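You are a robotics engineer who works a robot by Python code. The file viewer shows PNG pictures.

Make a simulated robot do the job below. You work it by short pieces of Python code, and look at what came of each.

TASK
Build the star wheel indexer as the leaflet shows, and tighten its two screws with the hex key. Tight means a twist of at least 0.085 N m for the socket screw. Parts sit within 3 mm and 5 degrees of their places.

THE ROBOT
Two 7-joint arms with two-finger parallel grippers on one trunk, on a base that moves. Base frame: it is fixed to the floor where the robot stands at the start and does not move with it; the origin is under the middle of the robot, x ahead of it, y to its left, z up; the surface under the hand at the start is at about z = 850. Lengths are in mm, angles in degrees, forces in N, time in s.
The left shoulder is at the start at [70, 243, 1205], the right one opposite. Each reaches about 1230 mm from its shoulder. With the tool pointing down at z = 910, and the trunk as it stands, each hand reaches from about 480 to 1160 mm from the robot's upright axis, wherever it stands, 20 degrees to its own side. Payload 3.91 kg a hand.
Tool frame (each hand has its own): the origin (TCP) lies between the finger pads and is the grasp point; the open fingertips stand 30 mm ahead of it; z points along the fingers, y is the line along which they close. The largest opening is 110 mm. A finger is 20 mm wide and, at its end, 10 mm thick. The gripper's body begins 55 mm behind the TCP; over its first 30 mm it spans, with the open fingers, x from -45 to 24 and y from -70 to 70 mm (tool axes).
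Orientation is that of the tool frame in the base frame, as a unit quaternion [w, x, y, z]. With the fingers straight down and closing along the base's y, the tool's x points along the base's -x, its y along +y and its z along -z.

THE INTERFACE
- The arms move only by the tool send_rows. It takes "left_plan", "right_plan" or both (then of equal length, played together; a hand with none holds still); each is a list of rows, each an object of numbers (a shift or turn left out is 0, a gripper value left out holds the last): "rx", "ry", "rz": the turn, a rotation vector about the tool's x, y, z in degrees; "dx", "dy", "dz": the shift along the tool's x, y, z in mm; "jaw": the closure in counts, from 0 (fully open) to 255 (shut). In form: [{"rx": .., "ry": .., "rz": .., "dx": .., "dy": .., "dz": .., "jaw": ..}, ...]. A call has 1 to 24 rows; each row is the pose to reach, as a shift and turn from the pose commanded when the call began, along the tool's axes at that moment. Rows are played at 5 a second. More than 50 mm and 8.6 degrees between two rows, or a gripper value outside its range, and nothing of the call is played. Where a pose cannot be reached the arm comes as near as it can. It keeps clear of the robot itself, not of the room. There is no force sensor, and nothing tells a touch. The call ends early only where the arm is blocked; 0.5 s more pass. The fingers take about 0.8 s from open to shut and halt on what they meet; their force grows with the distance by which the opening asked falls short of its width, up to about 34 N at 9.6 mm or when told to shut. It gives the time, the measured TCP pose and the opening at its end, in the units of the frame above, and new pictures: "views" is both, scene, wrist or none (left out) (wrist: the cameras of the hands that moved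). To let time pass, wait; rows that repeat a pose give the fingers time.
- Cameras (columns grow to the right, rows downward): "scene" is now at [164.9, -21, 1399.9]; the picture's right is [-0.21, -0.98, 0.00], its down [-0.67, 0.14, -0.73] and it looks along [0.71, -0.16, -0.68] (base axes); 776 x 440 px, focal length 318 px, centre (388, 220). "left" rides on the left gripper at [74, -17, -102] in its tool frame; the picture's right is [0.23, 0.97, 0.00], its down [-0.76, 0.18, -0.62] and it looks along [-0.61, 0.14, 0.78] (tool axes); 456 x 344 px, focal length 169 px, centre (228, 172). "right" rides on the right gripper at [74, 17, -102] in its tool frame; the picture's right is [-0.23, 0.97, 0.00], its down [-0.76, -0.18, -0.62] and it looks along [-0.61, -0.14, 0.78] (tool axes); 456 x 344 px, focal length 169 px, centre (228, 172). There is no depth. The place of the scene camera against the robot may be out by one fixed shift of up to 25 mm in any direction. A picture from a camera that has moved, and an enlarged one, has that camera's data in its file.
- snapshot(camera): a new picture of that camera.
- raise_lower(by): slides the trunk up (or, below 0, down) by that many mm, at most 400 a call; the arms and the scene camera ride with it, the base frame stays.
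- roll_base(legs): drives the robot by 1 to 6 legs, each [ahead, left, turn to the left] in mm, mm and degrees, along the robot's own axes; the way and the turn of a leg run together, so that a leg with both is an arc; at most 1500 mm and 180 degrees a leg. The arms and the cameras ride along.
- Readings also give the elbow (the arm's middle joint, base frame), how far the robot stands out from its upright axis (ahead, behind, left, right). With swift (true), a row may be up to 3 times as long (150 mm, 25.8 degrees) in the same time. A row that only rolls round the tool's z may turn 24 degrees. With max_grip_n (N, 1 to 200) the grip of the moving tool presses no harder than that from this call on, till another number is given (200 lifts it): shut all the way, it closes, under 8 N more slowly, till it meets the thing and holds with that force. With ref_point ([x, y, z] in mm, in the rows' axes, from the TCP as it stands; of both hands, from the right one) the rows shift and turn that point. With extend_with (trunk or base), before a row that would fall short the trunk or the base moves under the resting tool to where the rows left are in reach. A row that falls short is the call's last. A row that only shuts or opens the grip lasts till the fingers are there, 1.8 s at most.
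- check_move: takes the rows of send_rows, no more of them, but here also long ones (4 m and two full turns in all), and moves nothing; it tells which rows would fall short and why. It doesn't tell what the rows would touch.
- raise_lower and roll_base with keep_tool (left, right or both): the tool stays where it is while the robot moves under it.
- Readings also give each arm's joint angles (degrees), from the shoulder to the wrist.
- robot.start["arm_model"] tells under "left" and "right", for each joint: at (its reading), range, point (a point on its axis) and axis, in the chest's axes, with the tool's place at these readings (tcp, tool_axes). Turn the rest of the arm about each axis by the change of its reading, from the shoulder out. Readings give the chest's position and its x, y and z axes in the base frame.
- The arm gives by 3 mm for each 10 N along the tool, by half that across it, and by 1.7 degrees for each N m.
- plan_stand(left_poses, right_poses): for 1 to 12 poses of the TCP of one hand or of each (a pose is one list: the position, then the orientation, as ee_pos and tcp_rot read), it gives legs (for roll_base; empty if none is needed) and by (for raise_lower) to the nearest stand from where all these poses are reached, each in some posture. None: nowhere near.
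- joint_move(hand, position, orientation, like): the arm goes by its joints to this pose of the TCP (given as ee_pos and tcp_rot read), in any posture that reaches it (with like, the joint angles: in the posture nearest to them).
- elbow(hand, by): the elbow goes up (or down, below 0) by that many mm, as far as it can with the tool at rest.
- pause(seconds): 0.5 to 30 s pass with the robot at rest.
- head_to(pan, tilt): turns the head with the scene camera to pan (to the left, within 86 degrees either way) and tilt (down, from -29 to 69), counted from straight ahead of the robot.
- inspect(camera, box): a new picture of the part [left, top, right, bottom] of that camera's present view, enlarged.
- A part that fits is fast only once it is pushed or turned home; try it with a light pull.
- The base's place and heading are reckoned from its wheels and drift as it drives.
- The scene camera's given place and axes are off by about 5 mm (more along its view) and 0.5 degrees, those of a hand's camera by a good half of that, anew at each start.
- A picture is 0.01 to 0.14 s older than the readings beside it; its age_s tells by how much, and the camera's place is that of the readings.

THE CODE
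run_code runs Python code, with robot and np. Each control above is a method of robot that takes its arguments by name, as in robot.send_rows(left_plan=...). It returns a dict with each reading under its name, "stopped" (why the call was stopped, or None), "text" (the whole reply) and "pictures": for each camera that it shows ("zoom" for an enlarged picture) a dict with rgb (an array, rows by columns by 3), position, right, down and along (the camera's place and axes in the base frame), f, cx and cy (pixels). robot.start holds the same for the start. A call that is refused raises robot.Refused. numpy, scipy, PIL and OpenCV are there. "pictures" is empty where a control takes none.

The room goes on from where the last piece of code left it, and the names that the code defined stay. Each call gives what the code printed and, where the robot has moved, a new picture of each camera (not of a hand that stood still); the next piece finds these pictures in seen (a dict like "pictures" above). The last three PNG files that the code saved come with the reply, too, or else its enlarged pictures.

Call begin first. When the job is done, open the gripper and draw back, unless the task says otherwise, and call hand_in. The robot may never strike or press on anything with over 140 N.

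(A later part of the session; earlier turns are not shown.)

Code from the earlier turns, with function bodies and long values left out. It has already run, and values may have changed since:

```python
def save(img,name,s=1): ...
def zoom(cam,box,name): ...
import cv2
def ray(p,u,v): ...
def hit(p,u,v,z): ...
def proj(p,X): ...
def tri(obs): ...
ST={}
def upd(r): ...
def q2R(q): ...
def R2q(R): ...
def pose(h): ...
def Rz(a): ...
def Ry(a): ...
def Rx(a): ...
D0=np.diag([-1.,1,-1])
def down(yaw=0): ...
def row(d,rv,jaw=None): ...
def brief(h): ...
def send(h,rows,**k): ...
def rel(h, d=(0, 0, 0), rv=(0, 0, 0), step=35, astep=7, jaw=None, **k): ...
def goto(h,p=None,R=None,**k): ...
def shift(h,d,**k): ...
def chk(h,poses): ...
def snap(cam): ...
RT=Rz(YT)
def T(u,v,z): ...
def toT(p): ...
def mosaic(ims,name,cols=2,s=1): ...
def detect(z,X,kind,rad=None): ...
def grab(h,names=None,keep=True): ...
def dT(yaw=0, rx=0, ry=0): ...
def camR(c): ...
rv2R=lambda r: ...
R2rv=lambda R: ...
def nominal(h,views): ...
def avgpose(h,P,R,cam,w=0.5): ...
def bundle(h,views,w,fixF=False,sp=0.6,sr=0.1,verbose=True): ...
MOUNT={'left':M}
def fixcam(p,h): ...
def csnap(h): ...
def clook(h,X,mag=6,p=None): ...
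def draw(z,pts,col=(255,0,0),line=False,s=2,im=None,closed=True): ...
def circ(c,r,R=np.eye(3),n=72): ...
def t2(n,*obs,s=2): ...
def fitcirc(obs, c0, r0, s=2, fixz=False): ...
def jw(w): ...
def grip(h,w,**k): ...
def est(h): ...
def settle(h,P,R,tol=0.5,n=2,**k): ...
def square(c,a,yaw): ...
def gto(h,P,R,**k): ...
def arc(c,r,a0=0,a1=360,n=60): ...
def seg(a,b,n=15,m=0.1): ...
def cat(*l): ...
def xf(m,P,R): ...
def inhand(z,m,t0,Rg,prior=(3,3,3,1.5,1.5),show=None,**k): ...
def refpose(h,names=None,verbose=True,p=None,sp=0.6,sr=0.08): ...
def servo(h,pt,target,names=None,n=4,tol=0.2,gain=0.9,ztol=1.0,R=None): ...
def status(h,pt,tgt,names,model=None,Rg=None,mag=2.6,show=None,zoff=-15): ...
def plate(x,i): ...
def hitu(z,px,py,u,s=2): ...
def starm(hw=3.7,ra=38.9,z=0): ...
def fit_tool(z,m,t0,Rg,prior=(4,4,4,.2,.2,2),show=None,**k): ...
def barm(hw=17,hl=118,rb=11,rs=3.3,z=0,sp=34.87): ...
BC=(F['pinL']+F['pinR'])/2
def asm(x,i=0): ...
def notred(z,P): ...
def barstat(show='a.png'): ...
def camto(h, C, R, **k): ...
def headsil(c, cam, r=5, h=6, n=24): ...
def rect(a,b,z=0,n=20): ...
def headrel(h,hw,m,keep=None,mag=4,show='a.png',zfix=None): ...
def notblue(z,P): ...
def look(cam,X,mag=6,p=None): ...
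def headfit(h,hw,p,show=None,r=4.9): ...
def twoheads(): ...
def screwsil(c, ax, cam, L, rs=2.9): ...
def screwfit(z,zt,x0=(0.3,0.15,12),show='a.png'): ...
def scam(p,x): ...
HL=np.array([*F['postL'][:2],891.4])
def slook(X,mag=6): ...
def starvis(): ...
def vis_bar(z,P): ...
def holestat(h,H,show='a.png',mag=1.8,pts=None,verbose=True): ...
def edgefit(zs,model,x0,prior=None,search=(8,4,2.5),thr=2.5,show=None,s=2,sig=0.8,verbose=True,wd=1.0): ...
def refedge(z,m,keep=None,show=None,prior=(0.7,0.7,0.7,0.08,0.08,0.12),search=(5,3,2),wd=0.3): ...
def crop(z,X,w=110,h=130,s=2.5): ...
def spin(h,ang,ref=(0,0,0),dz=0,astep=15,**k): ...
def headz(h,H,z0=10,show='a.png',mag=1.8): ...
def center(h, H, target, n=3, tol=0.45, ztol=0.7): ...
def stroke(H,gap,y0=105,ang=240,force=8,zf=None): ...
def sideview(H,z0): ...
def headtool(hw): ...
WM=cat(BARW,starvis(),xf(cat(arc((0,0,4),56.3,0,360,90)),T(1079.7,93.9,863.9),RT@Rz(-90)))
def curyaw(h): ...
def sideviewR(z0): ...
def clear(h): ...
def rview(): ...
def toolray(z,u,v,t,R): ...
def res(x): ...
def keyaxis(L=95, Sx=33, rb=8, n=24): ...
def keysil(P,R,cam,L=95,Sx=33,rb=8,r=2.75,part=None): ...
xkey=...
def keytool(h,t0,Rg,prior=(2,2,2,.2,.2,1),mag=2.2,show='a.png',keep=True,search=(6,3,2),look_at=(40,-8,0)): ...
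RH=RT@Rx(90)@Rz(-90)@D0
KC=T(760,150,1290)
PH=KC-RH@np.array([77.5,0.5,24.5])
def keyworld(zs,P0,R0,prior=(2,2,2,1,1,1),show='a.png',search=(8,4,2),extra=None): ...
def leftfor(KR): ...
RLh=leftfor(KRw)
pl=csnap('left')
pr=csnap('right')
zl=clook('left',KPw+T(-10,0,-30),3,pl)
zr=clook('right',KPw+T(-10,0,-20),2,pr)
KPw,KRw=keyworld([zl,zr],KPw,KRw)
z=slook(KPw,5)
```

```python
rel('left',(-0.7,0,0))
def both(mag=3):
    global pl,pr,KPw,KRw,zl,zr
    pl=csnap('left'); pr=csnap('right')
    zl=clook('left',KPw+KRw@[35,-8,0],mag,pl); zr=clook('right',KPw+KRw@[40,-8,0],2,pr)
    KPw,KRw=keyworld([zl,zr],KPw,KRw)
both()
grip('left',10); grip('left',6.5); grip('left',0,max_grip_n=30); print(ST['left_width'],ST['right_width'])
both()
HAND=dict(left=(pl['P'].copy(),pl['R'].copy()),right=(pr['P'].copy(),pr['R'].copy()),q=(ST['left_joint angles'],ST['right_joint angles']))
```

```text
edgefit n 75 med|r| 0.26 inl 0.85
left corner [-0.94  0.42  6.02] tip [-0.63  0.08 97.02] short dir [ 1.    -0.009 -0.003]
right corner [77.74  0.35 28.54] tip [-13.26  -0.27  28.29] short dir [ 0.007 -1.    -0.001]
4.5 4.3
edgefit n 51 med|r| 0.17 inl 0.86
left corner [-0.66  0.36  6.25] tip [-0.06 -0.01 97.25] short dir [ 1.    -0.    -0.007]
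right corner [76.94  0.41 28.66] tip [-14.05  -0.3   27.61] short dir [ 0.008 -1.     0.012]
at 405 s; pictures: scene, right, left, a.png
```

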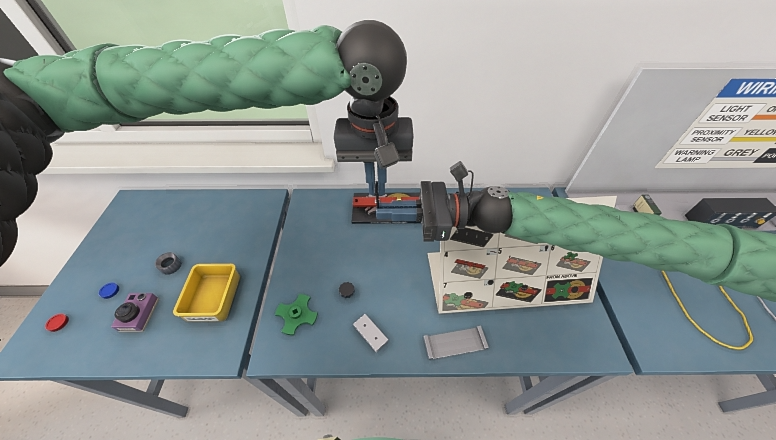

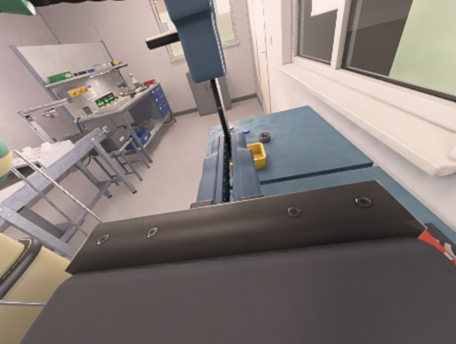

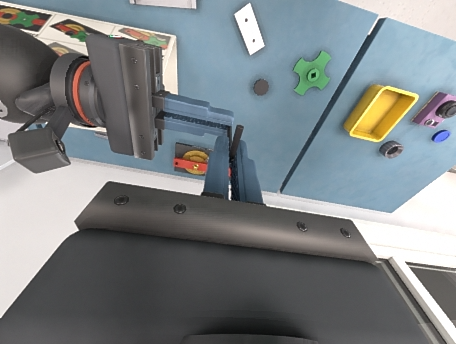

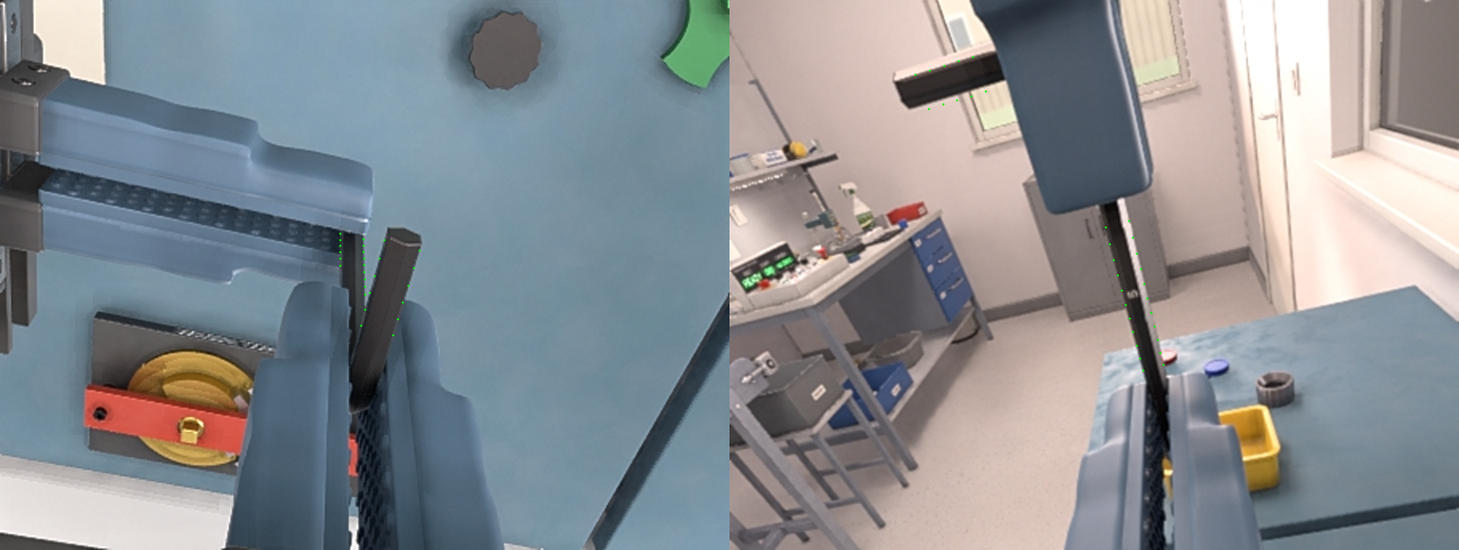

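```python
grip('right',40)
rel('right',(0,0,-45),step=12); print(ST['left_width'])
pl=csnap('left'); pr=csnap('right')
tipw=KPw+91*KRw[:,0]
zl=clook('left',tipw-15*KRw[:,0],6,pl); zr=clook('right',tipw-10*KRw[:,0],6,pr); zsn=slook(tipw-20*KRw[:,0])
save(zl['rgb'],'a.png',2); save(zr['rgb'],'b.png',2); save(zsn['rgb'],'c.png')
```

```text
4.5
at 407 s; pictures: scene, right, a.png, b.png, c.png
```

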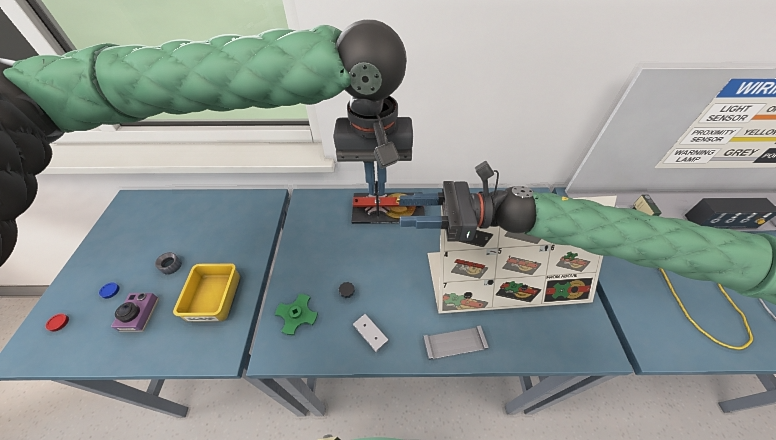

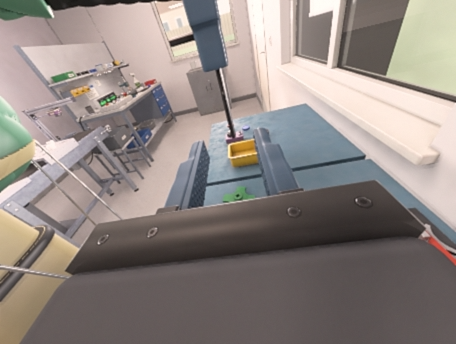

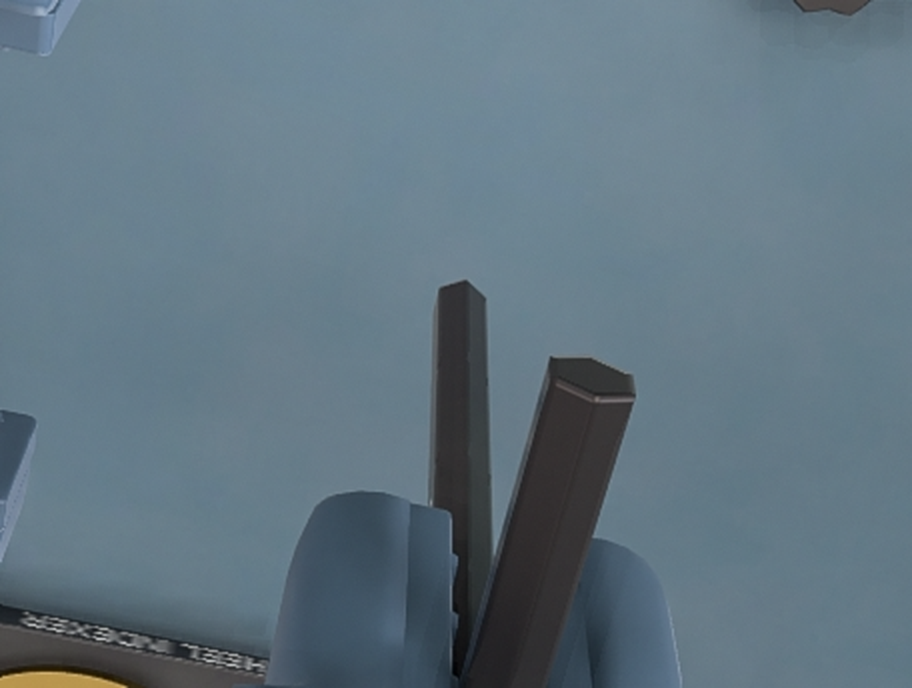

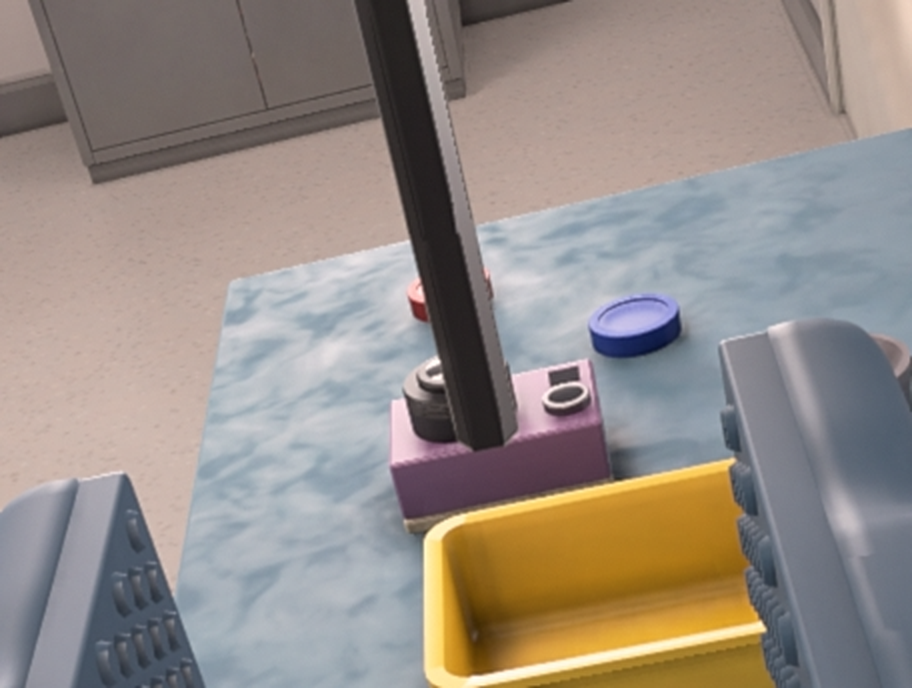

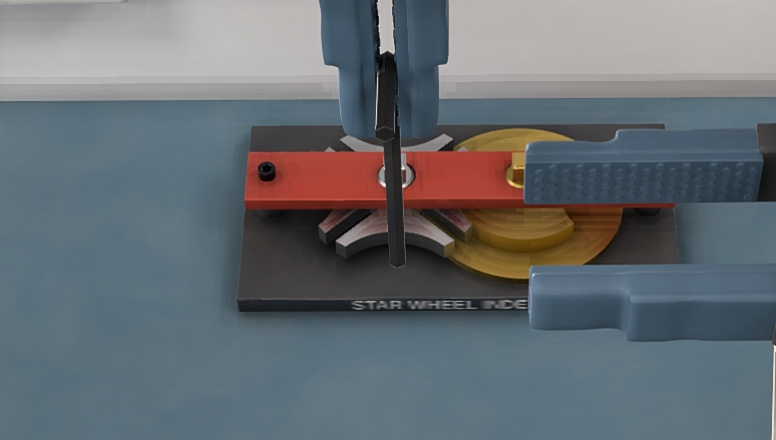

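```python
tl,Rl=MOUNT['left']
V=[]
for (u,v),off in [((467,280),(2.89,0)),((439,288),(1.44,-2.5)),((486,298),(1.44,2.5))]:
    o,d=toolray(zl,u/2,v/2,tl,Rl); X=o+d*(97.25-o[2])/d[2]; V.append(X[:2]-off)
print(np.array(V)); KT=np.array([*np.mean(V,0),97.25])
rel('right',(0,0,-230),step=30); clear('right')
goto('left',T(900,233,1200),dT(20),step=30)
goto('left',HL+[0,0,6.4+97.25+40],dT(60),step=30)
gto('left',HL+[0,0,6.4+97.25+22],dT(90),step=10); print(brief('left'))
def rectify(z,c,half=7,n=420,gam=0.5):
    a=np.linspace(half,-half,n); U,Vv=np.meshgrid(a,a,indexing='ij')  # up = +u, left = +v
    P=c+np.stack([U,Vv,0*U],-1)@RT.T; uv=proj(z,P.reshape(-1,3)).reshape(n,n,2)-0.5
    im=cv2.remap(z['rgb'],uv[...,0].astype(np.float32),uv[...,1].astype(np.float32),cv2.INTER_CUBIC)
    return (255*np.clip(im/110.,0,1)**gam).astype(np.uint8)
def sockview(H,top=6.4,h='left'):
    p=csnap(h); z=clook(h,H+(BC-H)*[0.25,0.25,0],mag=2.2,p=p); q=refedge(z,WM,vis_bar); z6=clook(h,H+[0,0,8],6,q)
    c=H+[0,0,top]
    x=edgefit([z6],lambda x,i: headsil(c+[x[0],x[1],0],q['position'],4.9,6),[0,0],search=(6,3,2),verbose=False)
    c=c+[x[0],x[1],0]; print('corr',toT(q['corr'][:3]).round(2),'head',toT(c-H).round(2),'in tool',(q['R'].T@(c-q['P'])).round(2))
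    return q,z6,c
q,z6,c=sockview(HL); save(z6['rgb'],'a.png',2); RE=[rectify(z6,c)]
spin('left',90); q,z6,c=sockview(HL); RE.append(rectify(z6,c))
spin('left',90); q,z6,c=sockview(HL); RE.append(rectify(z6,c))
mosaic(RE,'b.png',cols=3)
```

```text
[[-1.861  0.624]
 [-1.871  0.535]
 [-1.797  0.457]]
right forearm axis to leaflet top 158.0 at 0.0 from wrist; elbow [ 375. -621. 1392.] tcp [ 756.1 -149.4 1213.8] q [37.6, 80.0, -64.8, 120.4, -6.1, 50.8, -114.3]
at [1079.48  233.07 1017.98] err [ 0.1  -0.25  0.93] rot [-0.05  0.21  0.32] w 4.5
left t=414.9 p=[1102.9   32.6 1018.1] rpy=[ 0.25 -0.06 79.77] w=4.5 q=[66.9, 28.1, -83.2, 81.0, 70.4, -82.2, 143.5] el=[843.6, 467.9, 1295.0]
corr [ 0.27 -0.85 -0.08] head [0.12 0.32 6.4 ] in tool [ -1.57  -0.17 120.1 ]
corr [ 0.12  0.38 -0.18] head [0.14 0.41 6.4 ] in tool [ -1.39  -1.19 120.69]
corr [ 0.16 -0.04 -0.19] head [0.15 0.33 6.4 ] in tool [  0.21   0.43 120.24]
at 418 s; pictures: scene, right, left, a.png, b.png
```

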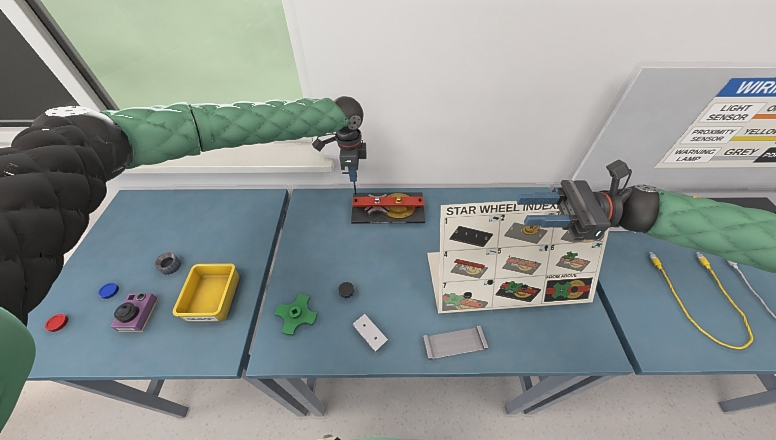

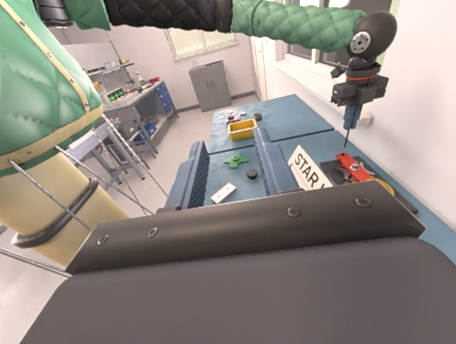

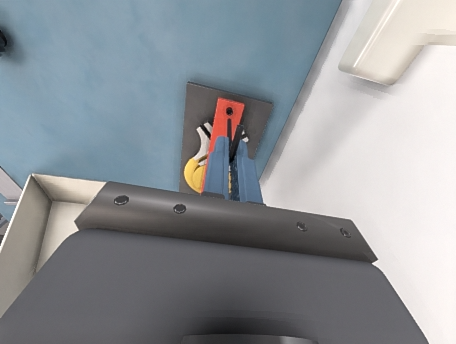

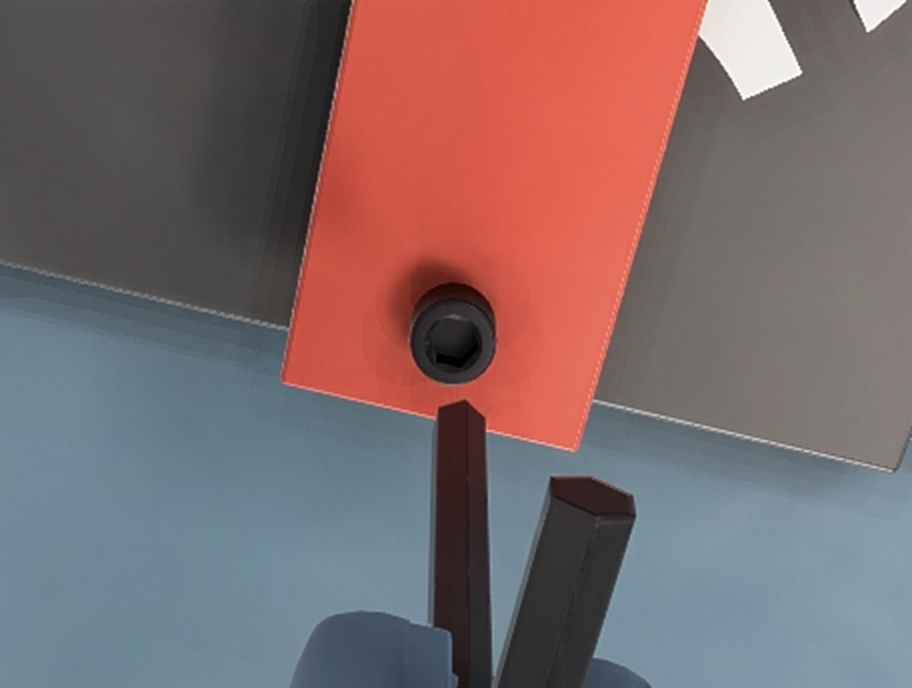

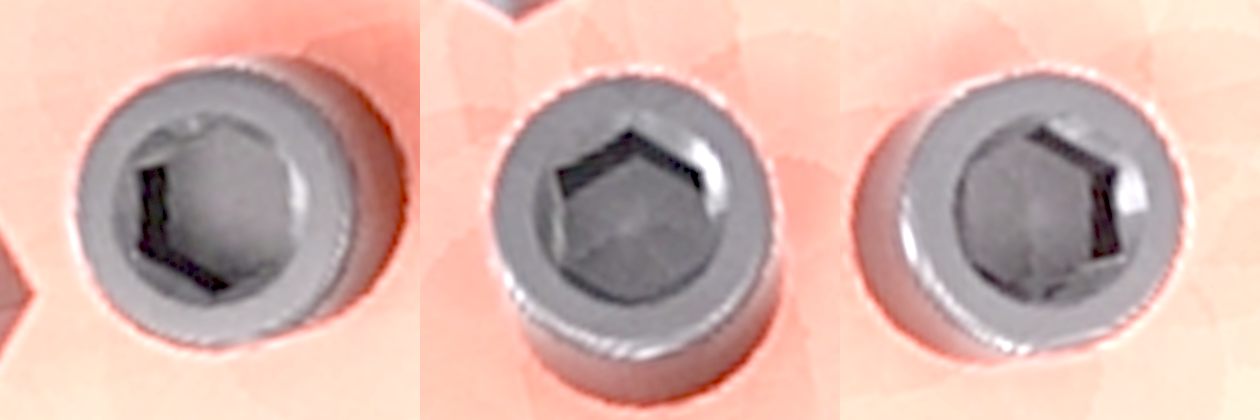

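```python
CL=HL+T(0.14,0.35,6.4)
def keyhex(h='left'):
    pass
def tipscene(c,show='b.png'):
    # lateral place of the key's long arm against the screw head, in the scene camera
    z=slook(c+[0,0,10]); P,R=q['P'],q['R']
    xh=edgefit([z],lambda x,i: headsil(c+T(x[0],x[1],0),z['position'],4.9,6),[0,0],search=(5,3,2),verbose=False,sig=0.6)
    d=T(xh[0],xh[1],0)
    tw=P+R@KT; ax=R[:,2]
    def mod(x,i):
        m=seg(tw+d+T(0,x[0],0)-ax*16,tw+d+T(0,x[0],0)-ax*1.5,14,0); n=np.cross(m[1],m[0]-z['position']); n/=np.linalg.norm(n,axis=1)[:,None]
        return np.concatenate([m[0]+x[1]*n,m[0]-x[1]*n]),np.concatenate([m[1],m[1]])
    xk=edgefit([z],mod,[0,2.7],prior=(3,0.3),search=(5,3,2),verbose=False,sig=0.6)
    im=cv2.resize(z['rgb'],None,fx=6,fy=6,interpolation=cv2.INTER_CUBIC)
    for a in proj(z,np.concatenate([mod(xk,0)[0],headsil(c+d,z['position'],4.9,6)[0],[tw+d+T(0,xk[0],0)]]))*6-.5: cv2.circle(im,(int(round(a[0])),int(round(a[1]))),1,(0,255,0),-1)
    u,v=(proj(z,c+d+[0,0,8])*6).astype(int); save(im[v-250:v+250,u-250:u+250],show,1.4)
    print('scene: head shift',xh.round(2),'key dv beyond model',xk.round(2),'=> key v - head v',round(toT(tw-c)[1]+xk[0],2)); return xk[0]
e=q['R'].T@(c-q['P'])-KT-[0,0,5]; rel('left',e*[0.7,0.7,1],step=6)
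q,z6,c=sockview(HL); save(z6['rgb'],'a.png',2); print('head - tip',q['R'].T@(c-q['P'])-KT)
dv=tipscene(c)
```

```text
corr [ 0.38  0.27 -0.44] head [0.2  0.12 6.4 ] in tool [ -1.61  -0.32 103.58]
head - tip [ 0.231 -0.857  6.335]
scene: head shift [-0.01  0.22] key dv beyond model [0.06 2.35] => key v - head v -0.16
at 419 s; pictures: scene, left, a.png, b.png
```

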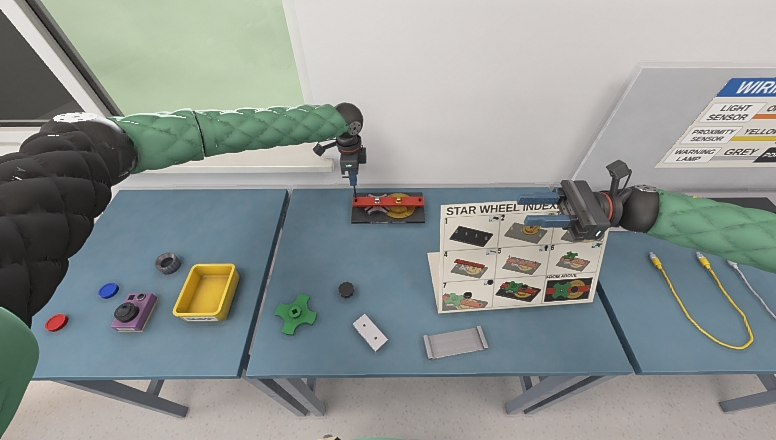

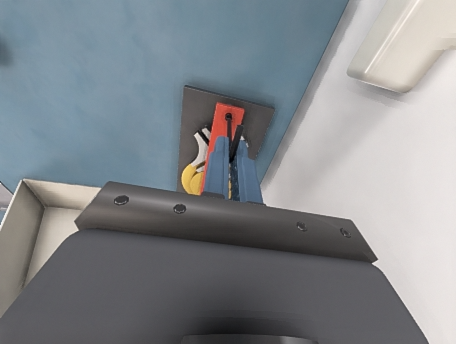

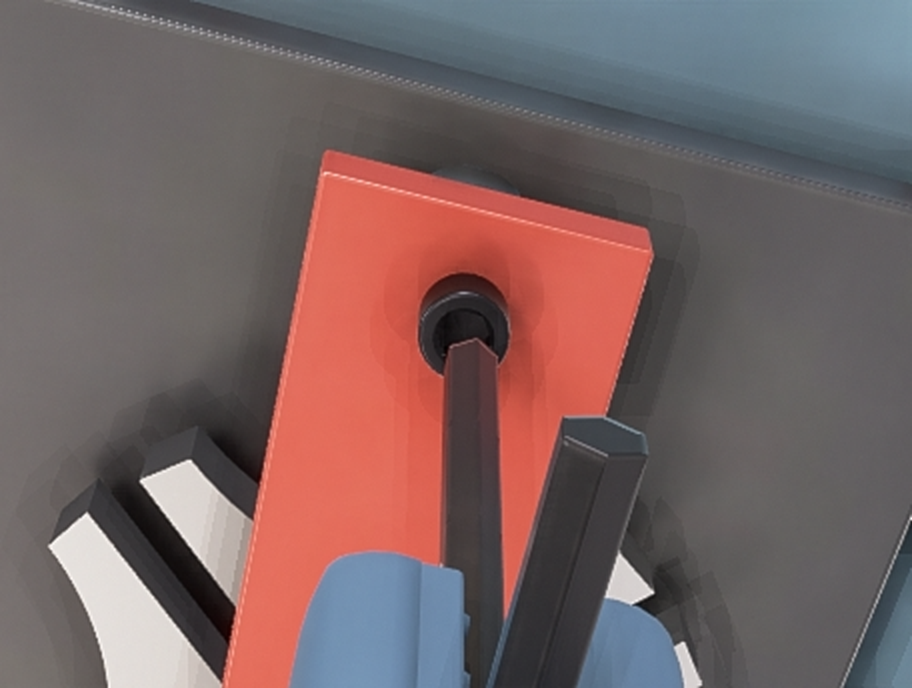

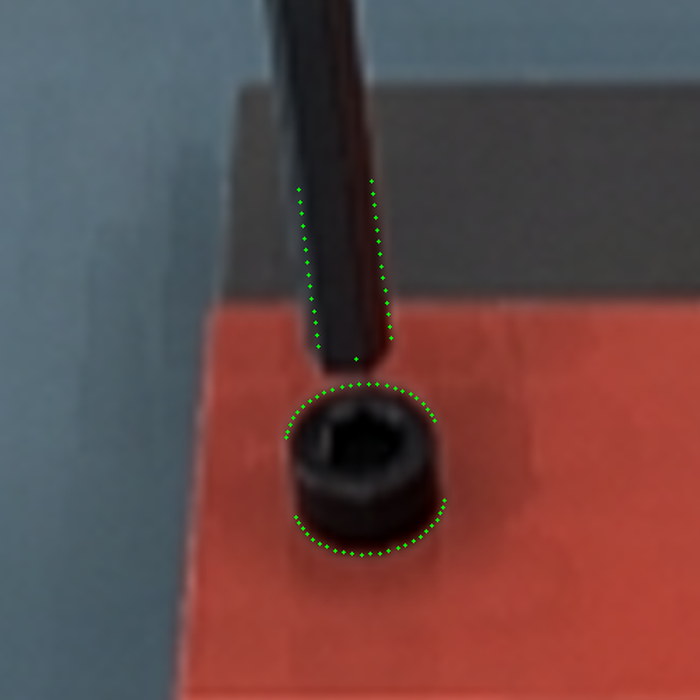

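```python
KT=np.array([-1.45,0.43,96.1])
def kstat(H,top=6.4,name=None):
    global q,z6,c
    p=csnap('left'); z=clook('left',H+(BC-H)*[0.25,0.25,0],mag=2.2,p=p); q=refedge(z,WM,vis_bar); z6=clook('left',H+[0,0,8],6,q)
    c0=H+[0,0,top]; a=np.degrees(np.arctan2(*(q['position']-c0)[[1,0]]))
    def sil(x,i):
        cc=c0+[x[0],x[1],0]
        return cat(arc(cc-[0,0,0.3],4.9,a+95,a+135,8),arc(cc-[0,0,0.3],4.9,a+225,a+265,8),arc(cc-[0,0,6],4.9,a-85,a+85,24))
    x=edgefit([z6],sil,[0.1,0.1],search=(6,3,2),verbose=False)
    c=c0+[x[0],x[1],0]; e=q['R'].T@(c-q['P'])-KT
    yaw=np.degrees(np.arctan2(*(RT.T@q['R']@D0.T)[[1,0],0]))
    print('head',toT(c-H).round(2),'head-tip',e.round(2),'yaw',round(yaw,1),'tilt',toT(q['R'][:,2])[:2].round(4),'w',ST['left_width'],'z',round(pose('left')[0][2],1))
    im=crop(z6,c-[0,0,1],90,100,4)
    if name: save(im,name)
    return e,im
def kcenter(H,dz,n=5,tol=0.3):
    for i in range(n+1):
        e,im=kstat(H); d=e-[0,0,dz]
        if i==n or (np.linalg.norm(d[:2])<tol and abs(d[2])<0.9): break
        d=np.sign(d)*np.maximum(abs(d)-0.55,abs(d)*0.35); rel('left',d,step=6)
    return e,im
spin('left',-90,KT*[1,1,0])
e,im=kcenter(HL,2.5); save(im,'a.png',1.5); dv=tipscene(c)
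```

```text
head [0.24 0.45 6.4 ] head-tip [-0.43  0.66  6.76] yaw 0.3 tilt [-0.006 -0.002] w 4.5 z 1001.1
head [0.23 0.4  6.4 ] head-tip [-1.08 -0.23  3.47] yaw 0.0 tilt [-0.005 -0.   ] w 4.5 z 998.0
head [0.22 0.34 6.4 ] head-tip [-0.09  0.81  3.25] yaw 0.0 tilt [-0.005 -0.   ] w 4.5 z 997.9
head [0.21 0.33 6.4 ] head-tip [ 0.36 -0.25  1.99] yaw 0.0 tilt [-0.005 -0.001] w 4.5 z 996.6
head [0.19 0.47 6.4 ] head-tip [-0.19  0.51  2.9 ] yaw 0.0 tilt [-0.005 -0.001] w 4.5 z 997.2
head [0.21 0.46 6.4 ] head-tip [0.2  0.32 2.32] yaw 0.0 tilt [-0.005 -0.001] w 4.5 z 996.5
scene: head shift [ 0.13 -0.18] key dv beyond model [-0.02  2.42] => key v - head v -0.34
at 424 s; pictures: scene, left, a.png, b.png
```

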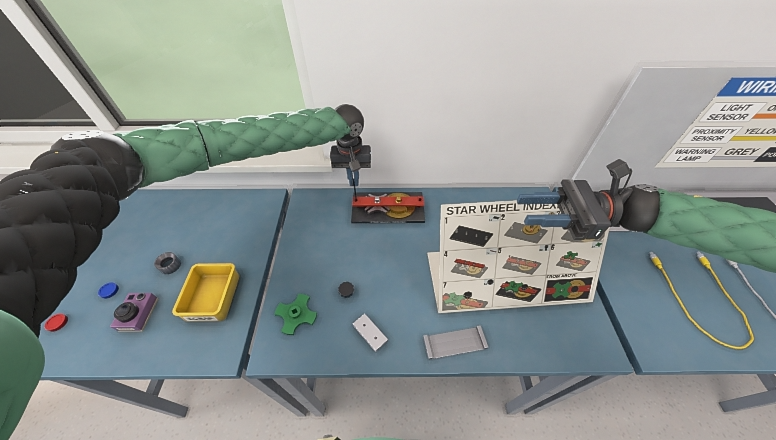

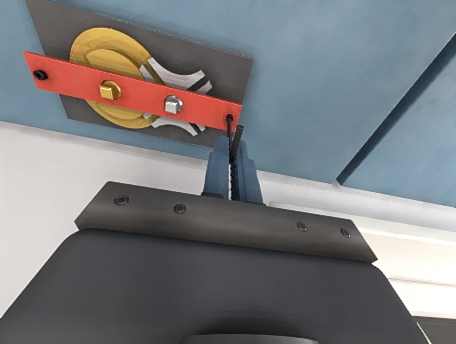

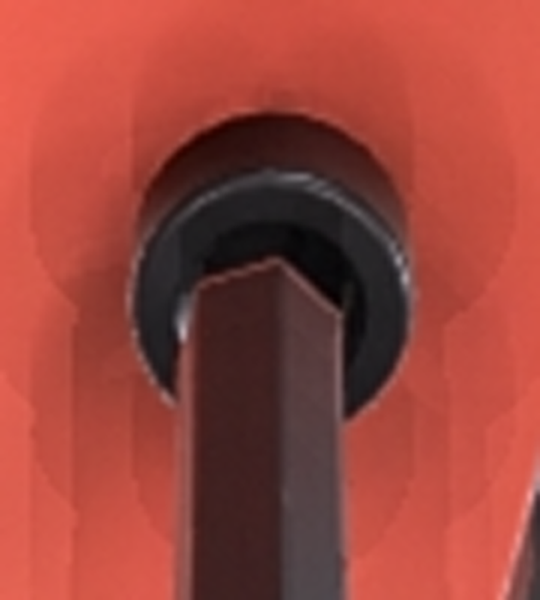

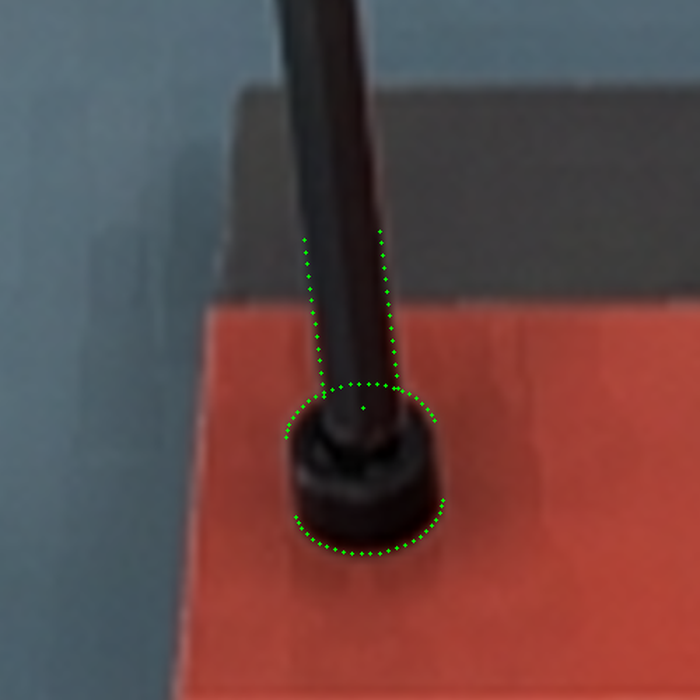

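```python
ims=[]
for d in ((0,0.08,1.6),(0,0,1.4),(0,0,1.4),(0,0,1.4)):
    rel('left',d); e,im=kstat(HL); ims.append(im)
mosaic(ims,'a.png',cols=4)
```

```text
head [0.16 0.35 6.4 ] head-tip [ 0.49 -0.59  0.38] yaw 0.0 tilt [-0.005 -0.001] w 4.5 z 994.2
head [0.11 0.39 6.4 ] head-tip [ 0.7  -0.57 -0.34] yaw 0.1 tilt [-0.005 -0.002] w 4.5 z 993.9
head [0.23 0.4  6.4 ] head-tip [ 0.16 -0.22 -2.48] yaw -0.0 tilt [-0.007 -0.002] w 4.5 z 991.7
head [0.22 0.42 6.4 ] head-tip [ 0.13 -0.22 -2.9 ] yaw -0.0 tilt [-0.007 -0.002] w 4.5 z 991.2
at 426 s; pictures: scene, left, a.png
```

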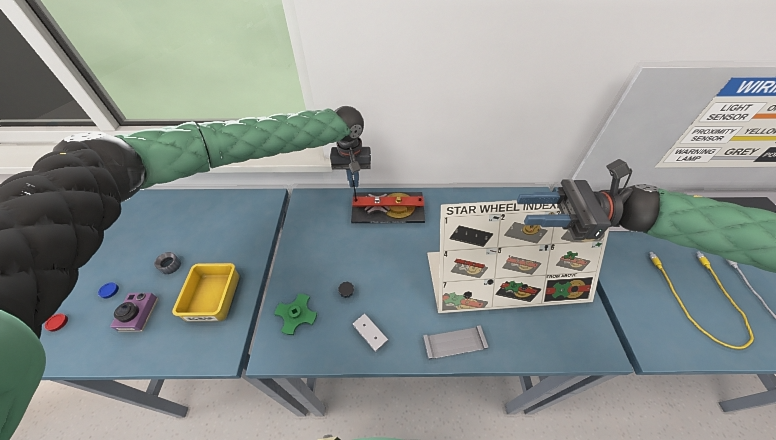

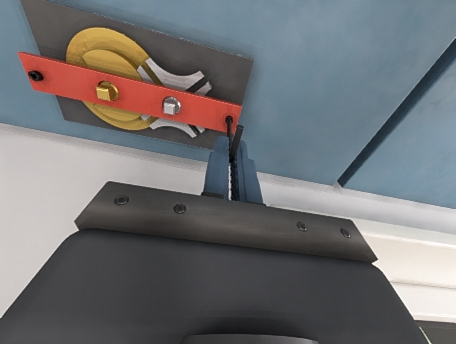

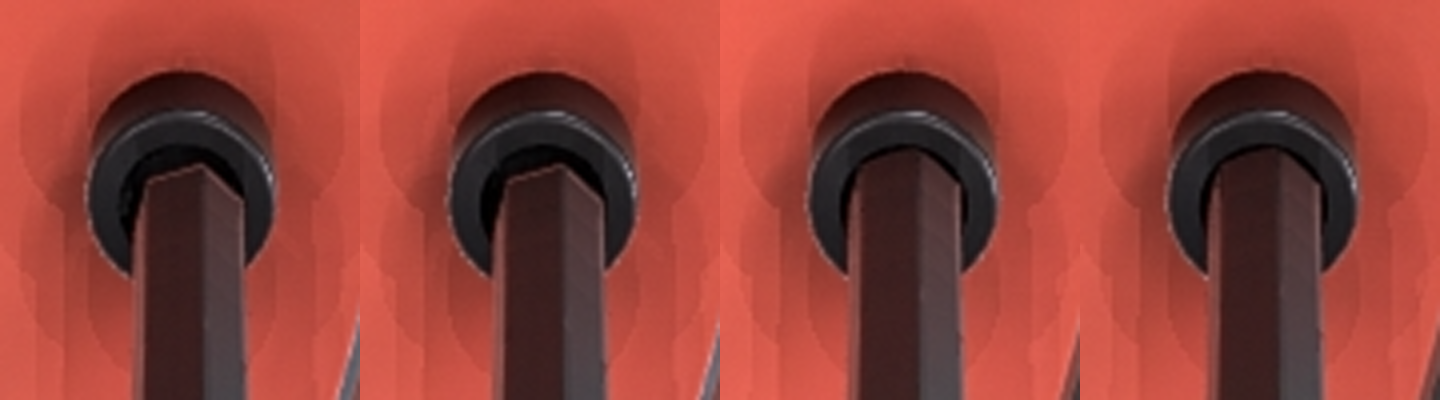

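```python
def twist(ref=None):
    p=csnap('left'); z=clook('left',p['P']+p['R']@[25,0,8],6,p); g=z['rgb']
    # the short arm's two side edges, in the tool frame
    def mod(x,i):
        d=np.array([np.cos(np.radians(x[0])),np.sin(np.radians(x[0])),0]); a=np.array([-0.7,0.3,6.0])
        m=seg(p['P']+p['R']@(a+21*d),p['P']+p['R']@(a+29*d),16,0); n=np.cross(m[1],m[0]-p['position']); n/=np.linalg.norm(n,axis=1)[:,None]
        return np.concatenate([m[0]+2.6*n,m[0]-2.6*n]),np.concatenate([m[1],m[1]])
    x=edgefit([z],mod,[TW[0]],search=(14,6,3),verbose=False,thr=1.5); TW[0]=x[0]
    return x[0],crop(z,p['P']+p['R']@[25,0,8],160,200,2)
TW=[0.]
rel('left',(0,0,1.0)); e,im=kstat(HL)
grip('left',0,max_grip_n=20); t0,im0=twist(); print('twist',t0,ST['left_width']); ims=[im0]
AX=[-1.0,0.3,0]
for a in (-10,-20,-30,-30):
    spin('left',a,AX,astep=8); e,im=kstat(HL); t,im2=twist(); print('   twist',round(t,2)); ims.append(im2)
mosaic(ims,'a.png',cols=5); save(im,'b.png')
```

```text
head [0.18 0.4  6.4 ] head-tip [ 0.2  -0.23 -3.39] yaw 0.0 tilt [-0.008 -0.002] w 4.5 z 991.2
twist 0.21422225710663775 4.8
head [0.08 0.41 6.4 ] head-tip [ 0.46 -0.21 -3.39] yaw 10.1 tilt [-0.003  0.   ] w 4.8 z 991.2
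   twist 0.49
head [0.17 0.52 6.4 ] head-tip [ 0.09 -0.08 -2.79] yaw 30.2 tilt [-0.004 -0.004] w 4.8 z 991.2
   twist 0.16
head [0.14 0.56 6.4 ] head-tip [ 0.33  0.06 -2.86] yaw 60.2 tilt [-0.004 -0.   ] w 4.8 z 991.3
   twist 0.68
head [0.11 0.42 6.4 ] head-tip [ 0.43  0.22 -3.36] yaw 90.0 tilt [-0.007 -0.003] w 4.8 z 989.9
   twist 0.72
at 431 s; pictures: scene, left, a.png, b.png
```

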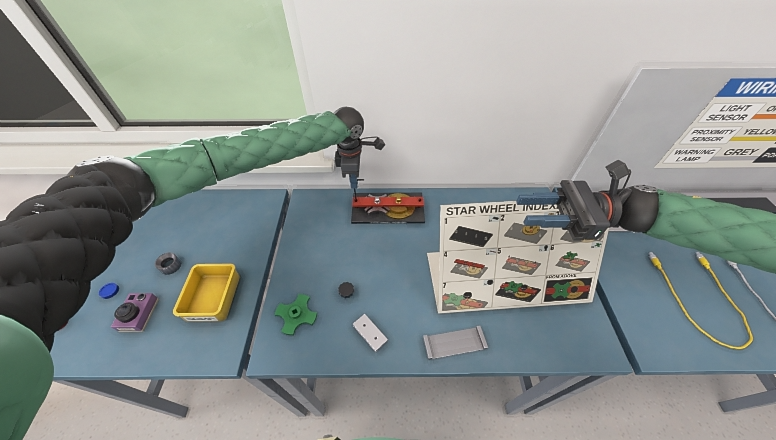

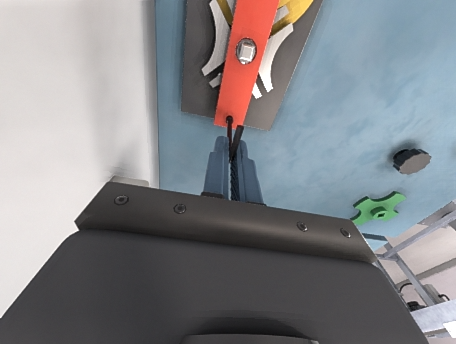

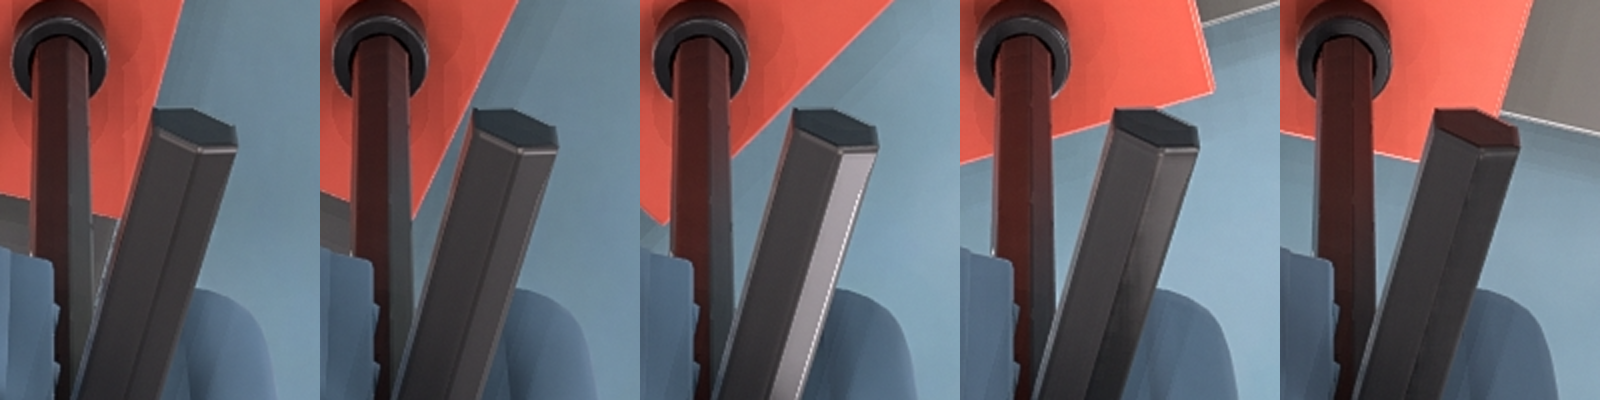

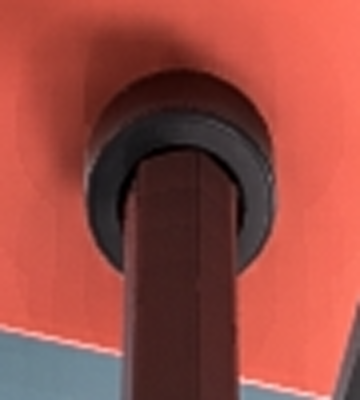

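```python
def tighten(H,steps,lim=-3.0):
    ims=[]
    for a in steps:
        r=spin('left',a,AX,dz=a/360,astep=7); e,im=kstat(H); t,im2=twist(); print('   twist',round(t,2),'q7',ST['left_joint angles'][6]); ims.append(im2)
        if t<lim or ST['left_width']>5.4 or r['stopped'] or e[2]>-1.5: break
    mosaic(ims[-5:],'a.png',cols=5); save(im,'b.png')
tighten(HL,[30,30,20]+[12]*13)
```

```text
head [0.23 0.44 6.4 ] head-tip [ 0.18  0.2  -3.06] yaw 60.4 tilt [-0.003 -0.001] w 4.8 z 990.9
   twist 0.6 q7 113.1
head [0.24 0.36 6.4 ] head-tip [-0.02  0.03 -3.41] yaw 30.4 tilt [-0.006  0.001] w 4.8 z 990.7
   twist 0.03 q7 83.8
head [0.18 0.34 6.4 ] head-tip [-0.31  0.02 -3.58] yaw 10.2 tilt [0.003 0.001] w 4.8 z 990.1
   twist 0.36 q7 64.2
head [0.24 0.3  6.4 ] head-tip [-0.25 -0.24 -3.7 ] yaw -1.7 tilt [-0.003 -0.001] w 4.8 z 990.1
   twist 0.26 q7 52.2
head [0.19 0.5  6.4 ] head-tip [-0.29 -0.38 -3.13] yaw -13.8 tilt [-0.003  0.   ] w 4.8 z 991.1
   twist 0.28 q7 40.2
head [0.13 0.53 6.4 ] head-tip [-0.12 -0.46 -3.4 ] yaw -25.7 tilt [-0.005 -0.001] w 4.8 z 991.0
   twist 0.13 q7 28.4
head [0.19 0.51 6.4 ] head-tip [ 0.07 -0.54 -3.55] yaw -37.8 tilt [-0.002 -0.002] w 4.8 z 991.0
   twist 0.01 q7 16.4
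head [0.25 0.41 6.4 ] head-tip [ 0.1  -0.41 -3.75] yaw -49.7 tilt [-0.005 -0.002] w 4.8 z 991.2
   twist -0.02 q7 4.6
head [0.42 0.33 6.4 ] head-tip [ 0.13 -0.45 -3.67] yaw -61.9 tilt [-0.002 -0.   ] w 4.8 z 991.1
   twist -0.06 q7 -7.4
head [0.28 0.39 6.4 ] head-tip [ 0.2  -0.71 -4.23] yaw -73.5 tilt [-0.002 -0.007] w 4.8 z 989.5
   twist -0.14 q7 -19.3
head [0.23 0.47 6.4 ] head-tip [-0.27 -0.6  -4.02] yaw -85.6 tilt [-0.002 -0.009] w 4.8 z 989.4
   twist -0.22 q7 -31.3
head [0.15 0.69 6.4 ] head-tip [-0.39 -0.63 -3.88] yaw -97.7 tilt [-0.002 -0.007] w 4.8 z 989.4
   twist -0.23 q7 -43.2
head [0.21 0.54 6.4 ] head-tip [-0.35 -0.58 -3.9 ] yaw -109.9 tilt [-0.001 -0.004] w 4.8 z 990.3
   twist -0.12 q7 -55.4
head [0.13 0.54 6.4 ] head-tip [-0.36 -0.5  -4.02] yaw -121.6 tilt [-0.002 -0.004] w 4.8 z 990.3
   twist -0.11 q7 -67.1
head [0.19 0.55 6.4 ] head-tip [-0.46 -0.39 -4.04] yaw -133.9 tilt [-0.002 -0.004] w 4.8 z 990.3
   twist -0.11 q7 -79.3
head [0.28 0.5  6.4 ] head-tip [-0.44 -0.35 -4.14] yaw -145.6 tilt [-0.003 -0.004] w 4.8 z 990.2
   twist -0.1 q7 -90.9
at 444 s; pictures: scene, left, a.png, b.png
```

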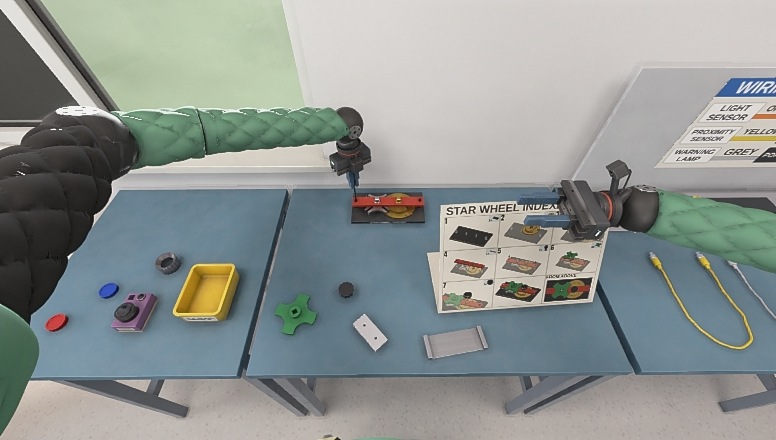

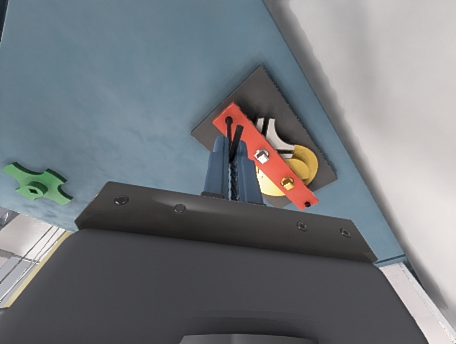

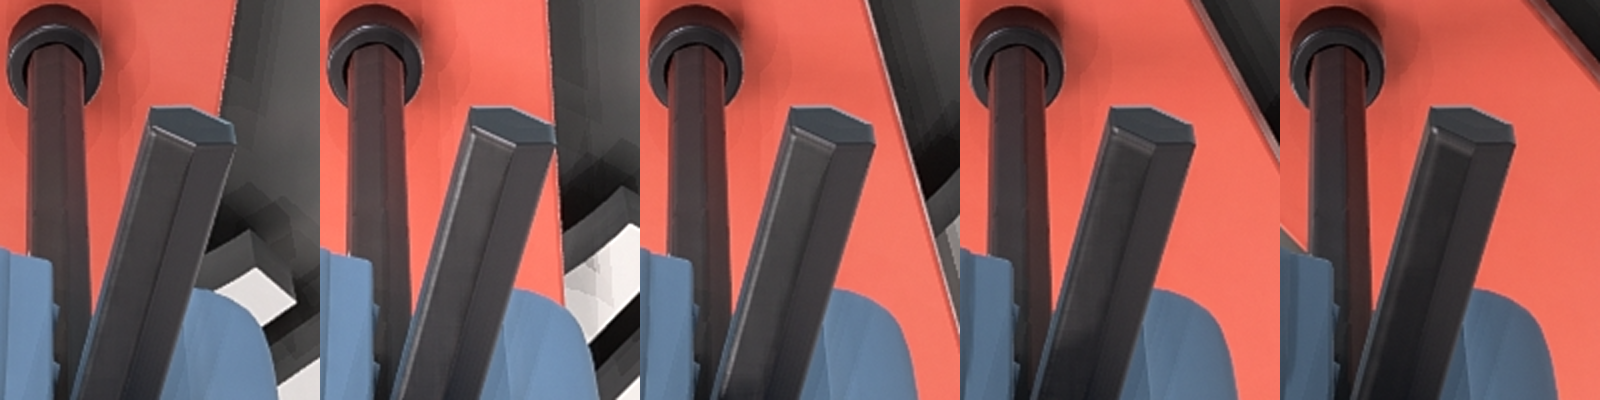

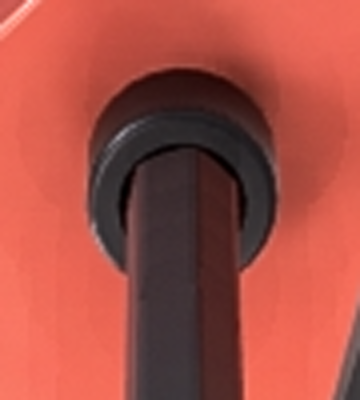

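```python
tighten(HL,[10]*6)
```

```text
head [0.35 0.34 6.4 ] head-tip [-0.43 -0.37 -4.38] yaw -155.9 tilt [-0.003 -0.003] w 4.8 z 989.9
   twist -0.11 q7 -101.1
head [0.36 0.38 6.4 ] head-tip [-0.81 -0.09 -4.3 ] yaw -165.7 tilt [-0.002 -0.004] w 4.8 z 989.9
   twist -0.06 q7 -110.9
head [0.4  0.29 6.4 ] head-tip [-0.78 -0.16 -4.66] yaw -175.9 tilt [ 0.001 -0.004] w 4.8 z 989.9
   twist -0.13 q7 -120.9
head [0.42 0.38 6.4 ] head-tip [-0.69 -0.25 -4.27] yaw 174.4 tilt [-0.001 -0.004] w 4.8 z 989.9
   twist -0.25 q7 -130.6
head [0.34 0.37 6.4 ] head-tip [-0.62  0.12 -4.21] yaw 164.5 tilt [-0.003 -0.011] w 4.8 z 989.9
   twist 0.35 q7 -140.8
head [0.37 0.42 6.4 ] head-tip [-0.38  0.1  -3.73] yaw 154.3 tilt [-0.003 -0.007] w 4.8 z 989.9
   twist -0.59 q7 -150.8
at 449 s; pictures: scene, left, a.png, b.png
```

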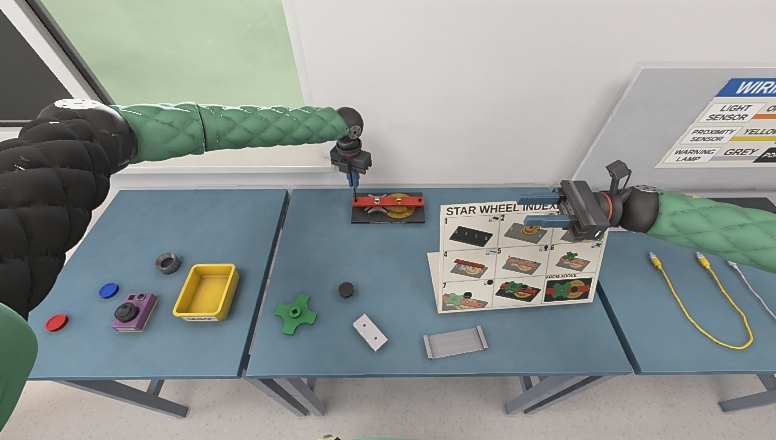

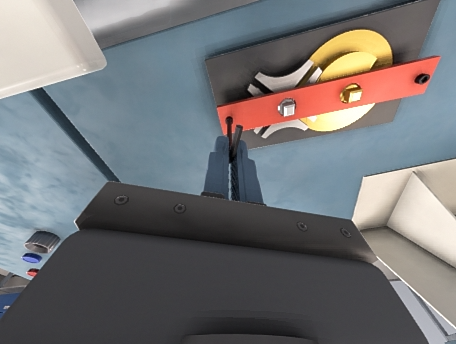

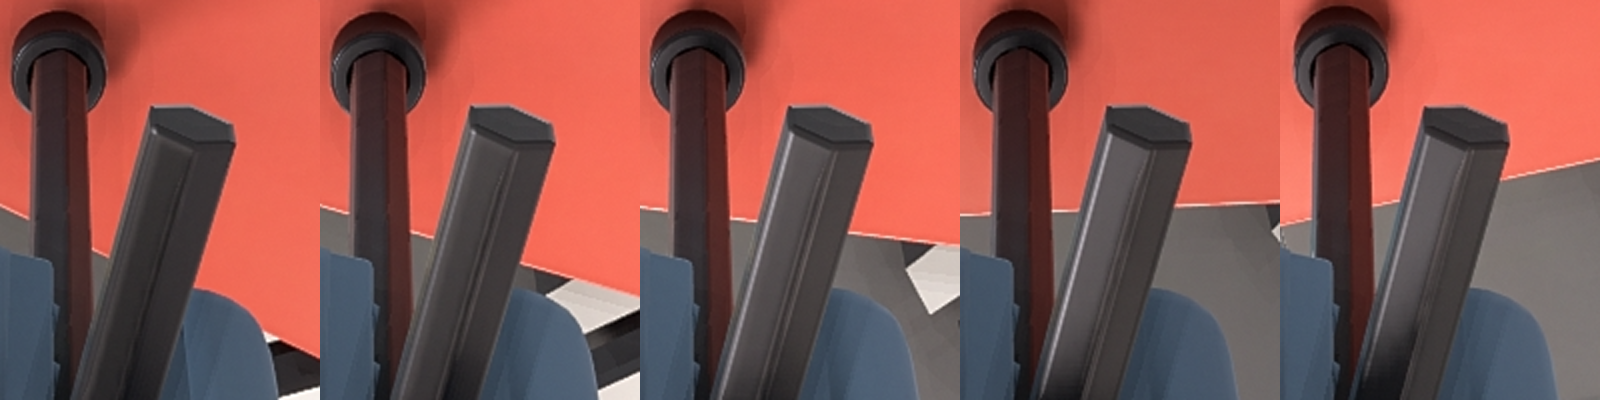

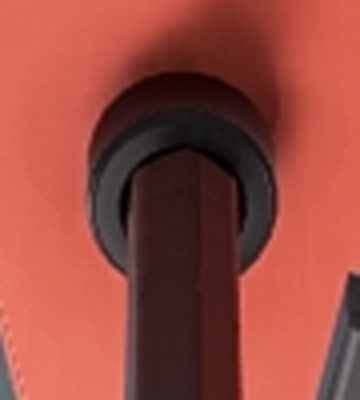

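```python
tighten(HL,[5,5,5])
```

```text
head [0.43 0.38 6.4 ] head-tip [-0.4   0.06 -4.1 ] yaw 149.2 tilt [ 0.001 -0.005] w 4.8 z 988.6
   twist -0.93 q7 -155.6
head [0.39 0.34 6.4 ] head-tip [-0.39  0.08 -3.98] yaw 144.2 tilt [-0.003 -0.002] w 4.8 z 989.6
   twist -0.94 q7 -160.6
head [0.47 0.36 6.4 ] head-tip [-0.3  -0.04 -4.05] yaw 139.2 tilt [-0.006 -0.007] w 4.8 z 989.6
   twist -1.08 q7 -165.8
at 451 s; pictures: scene, left, a.png, b.png
```

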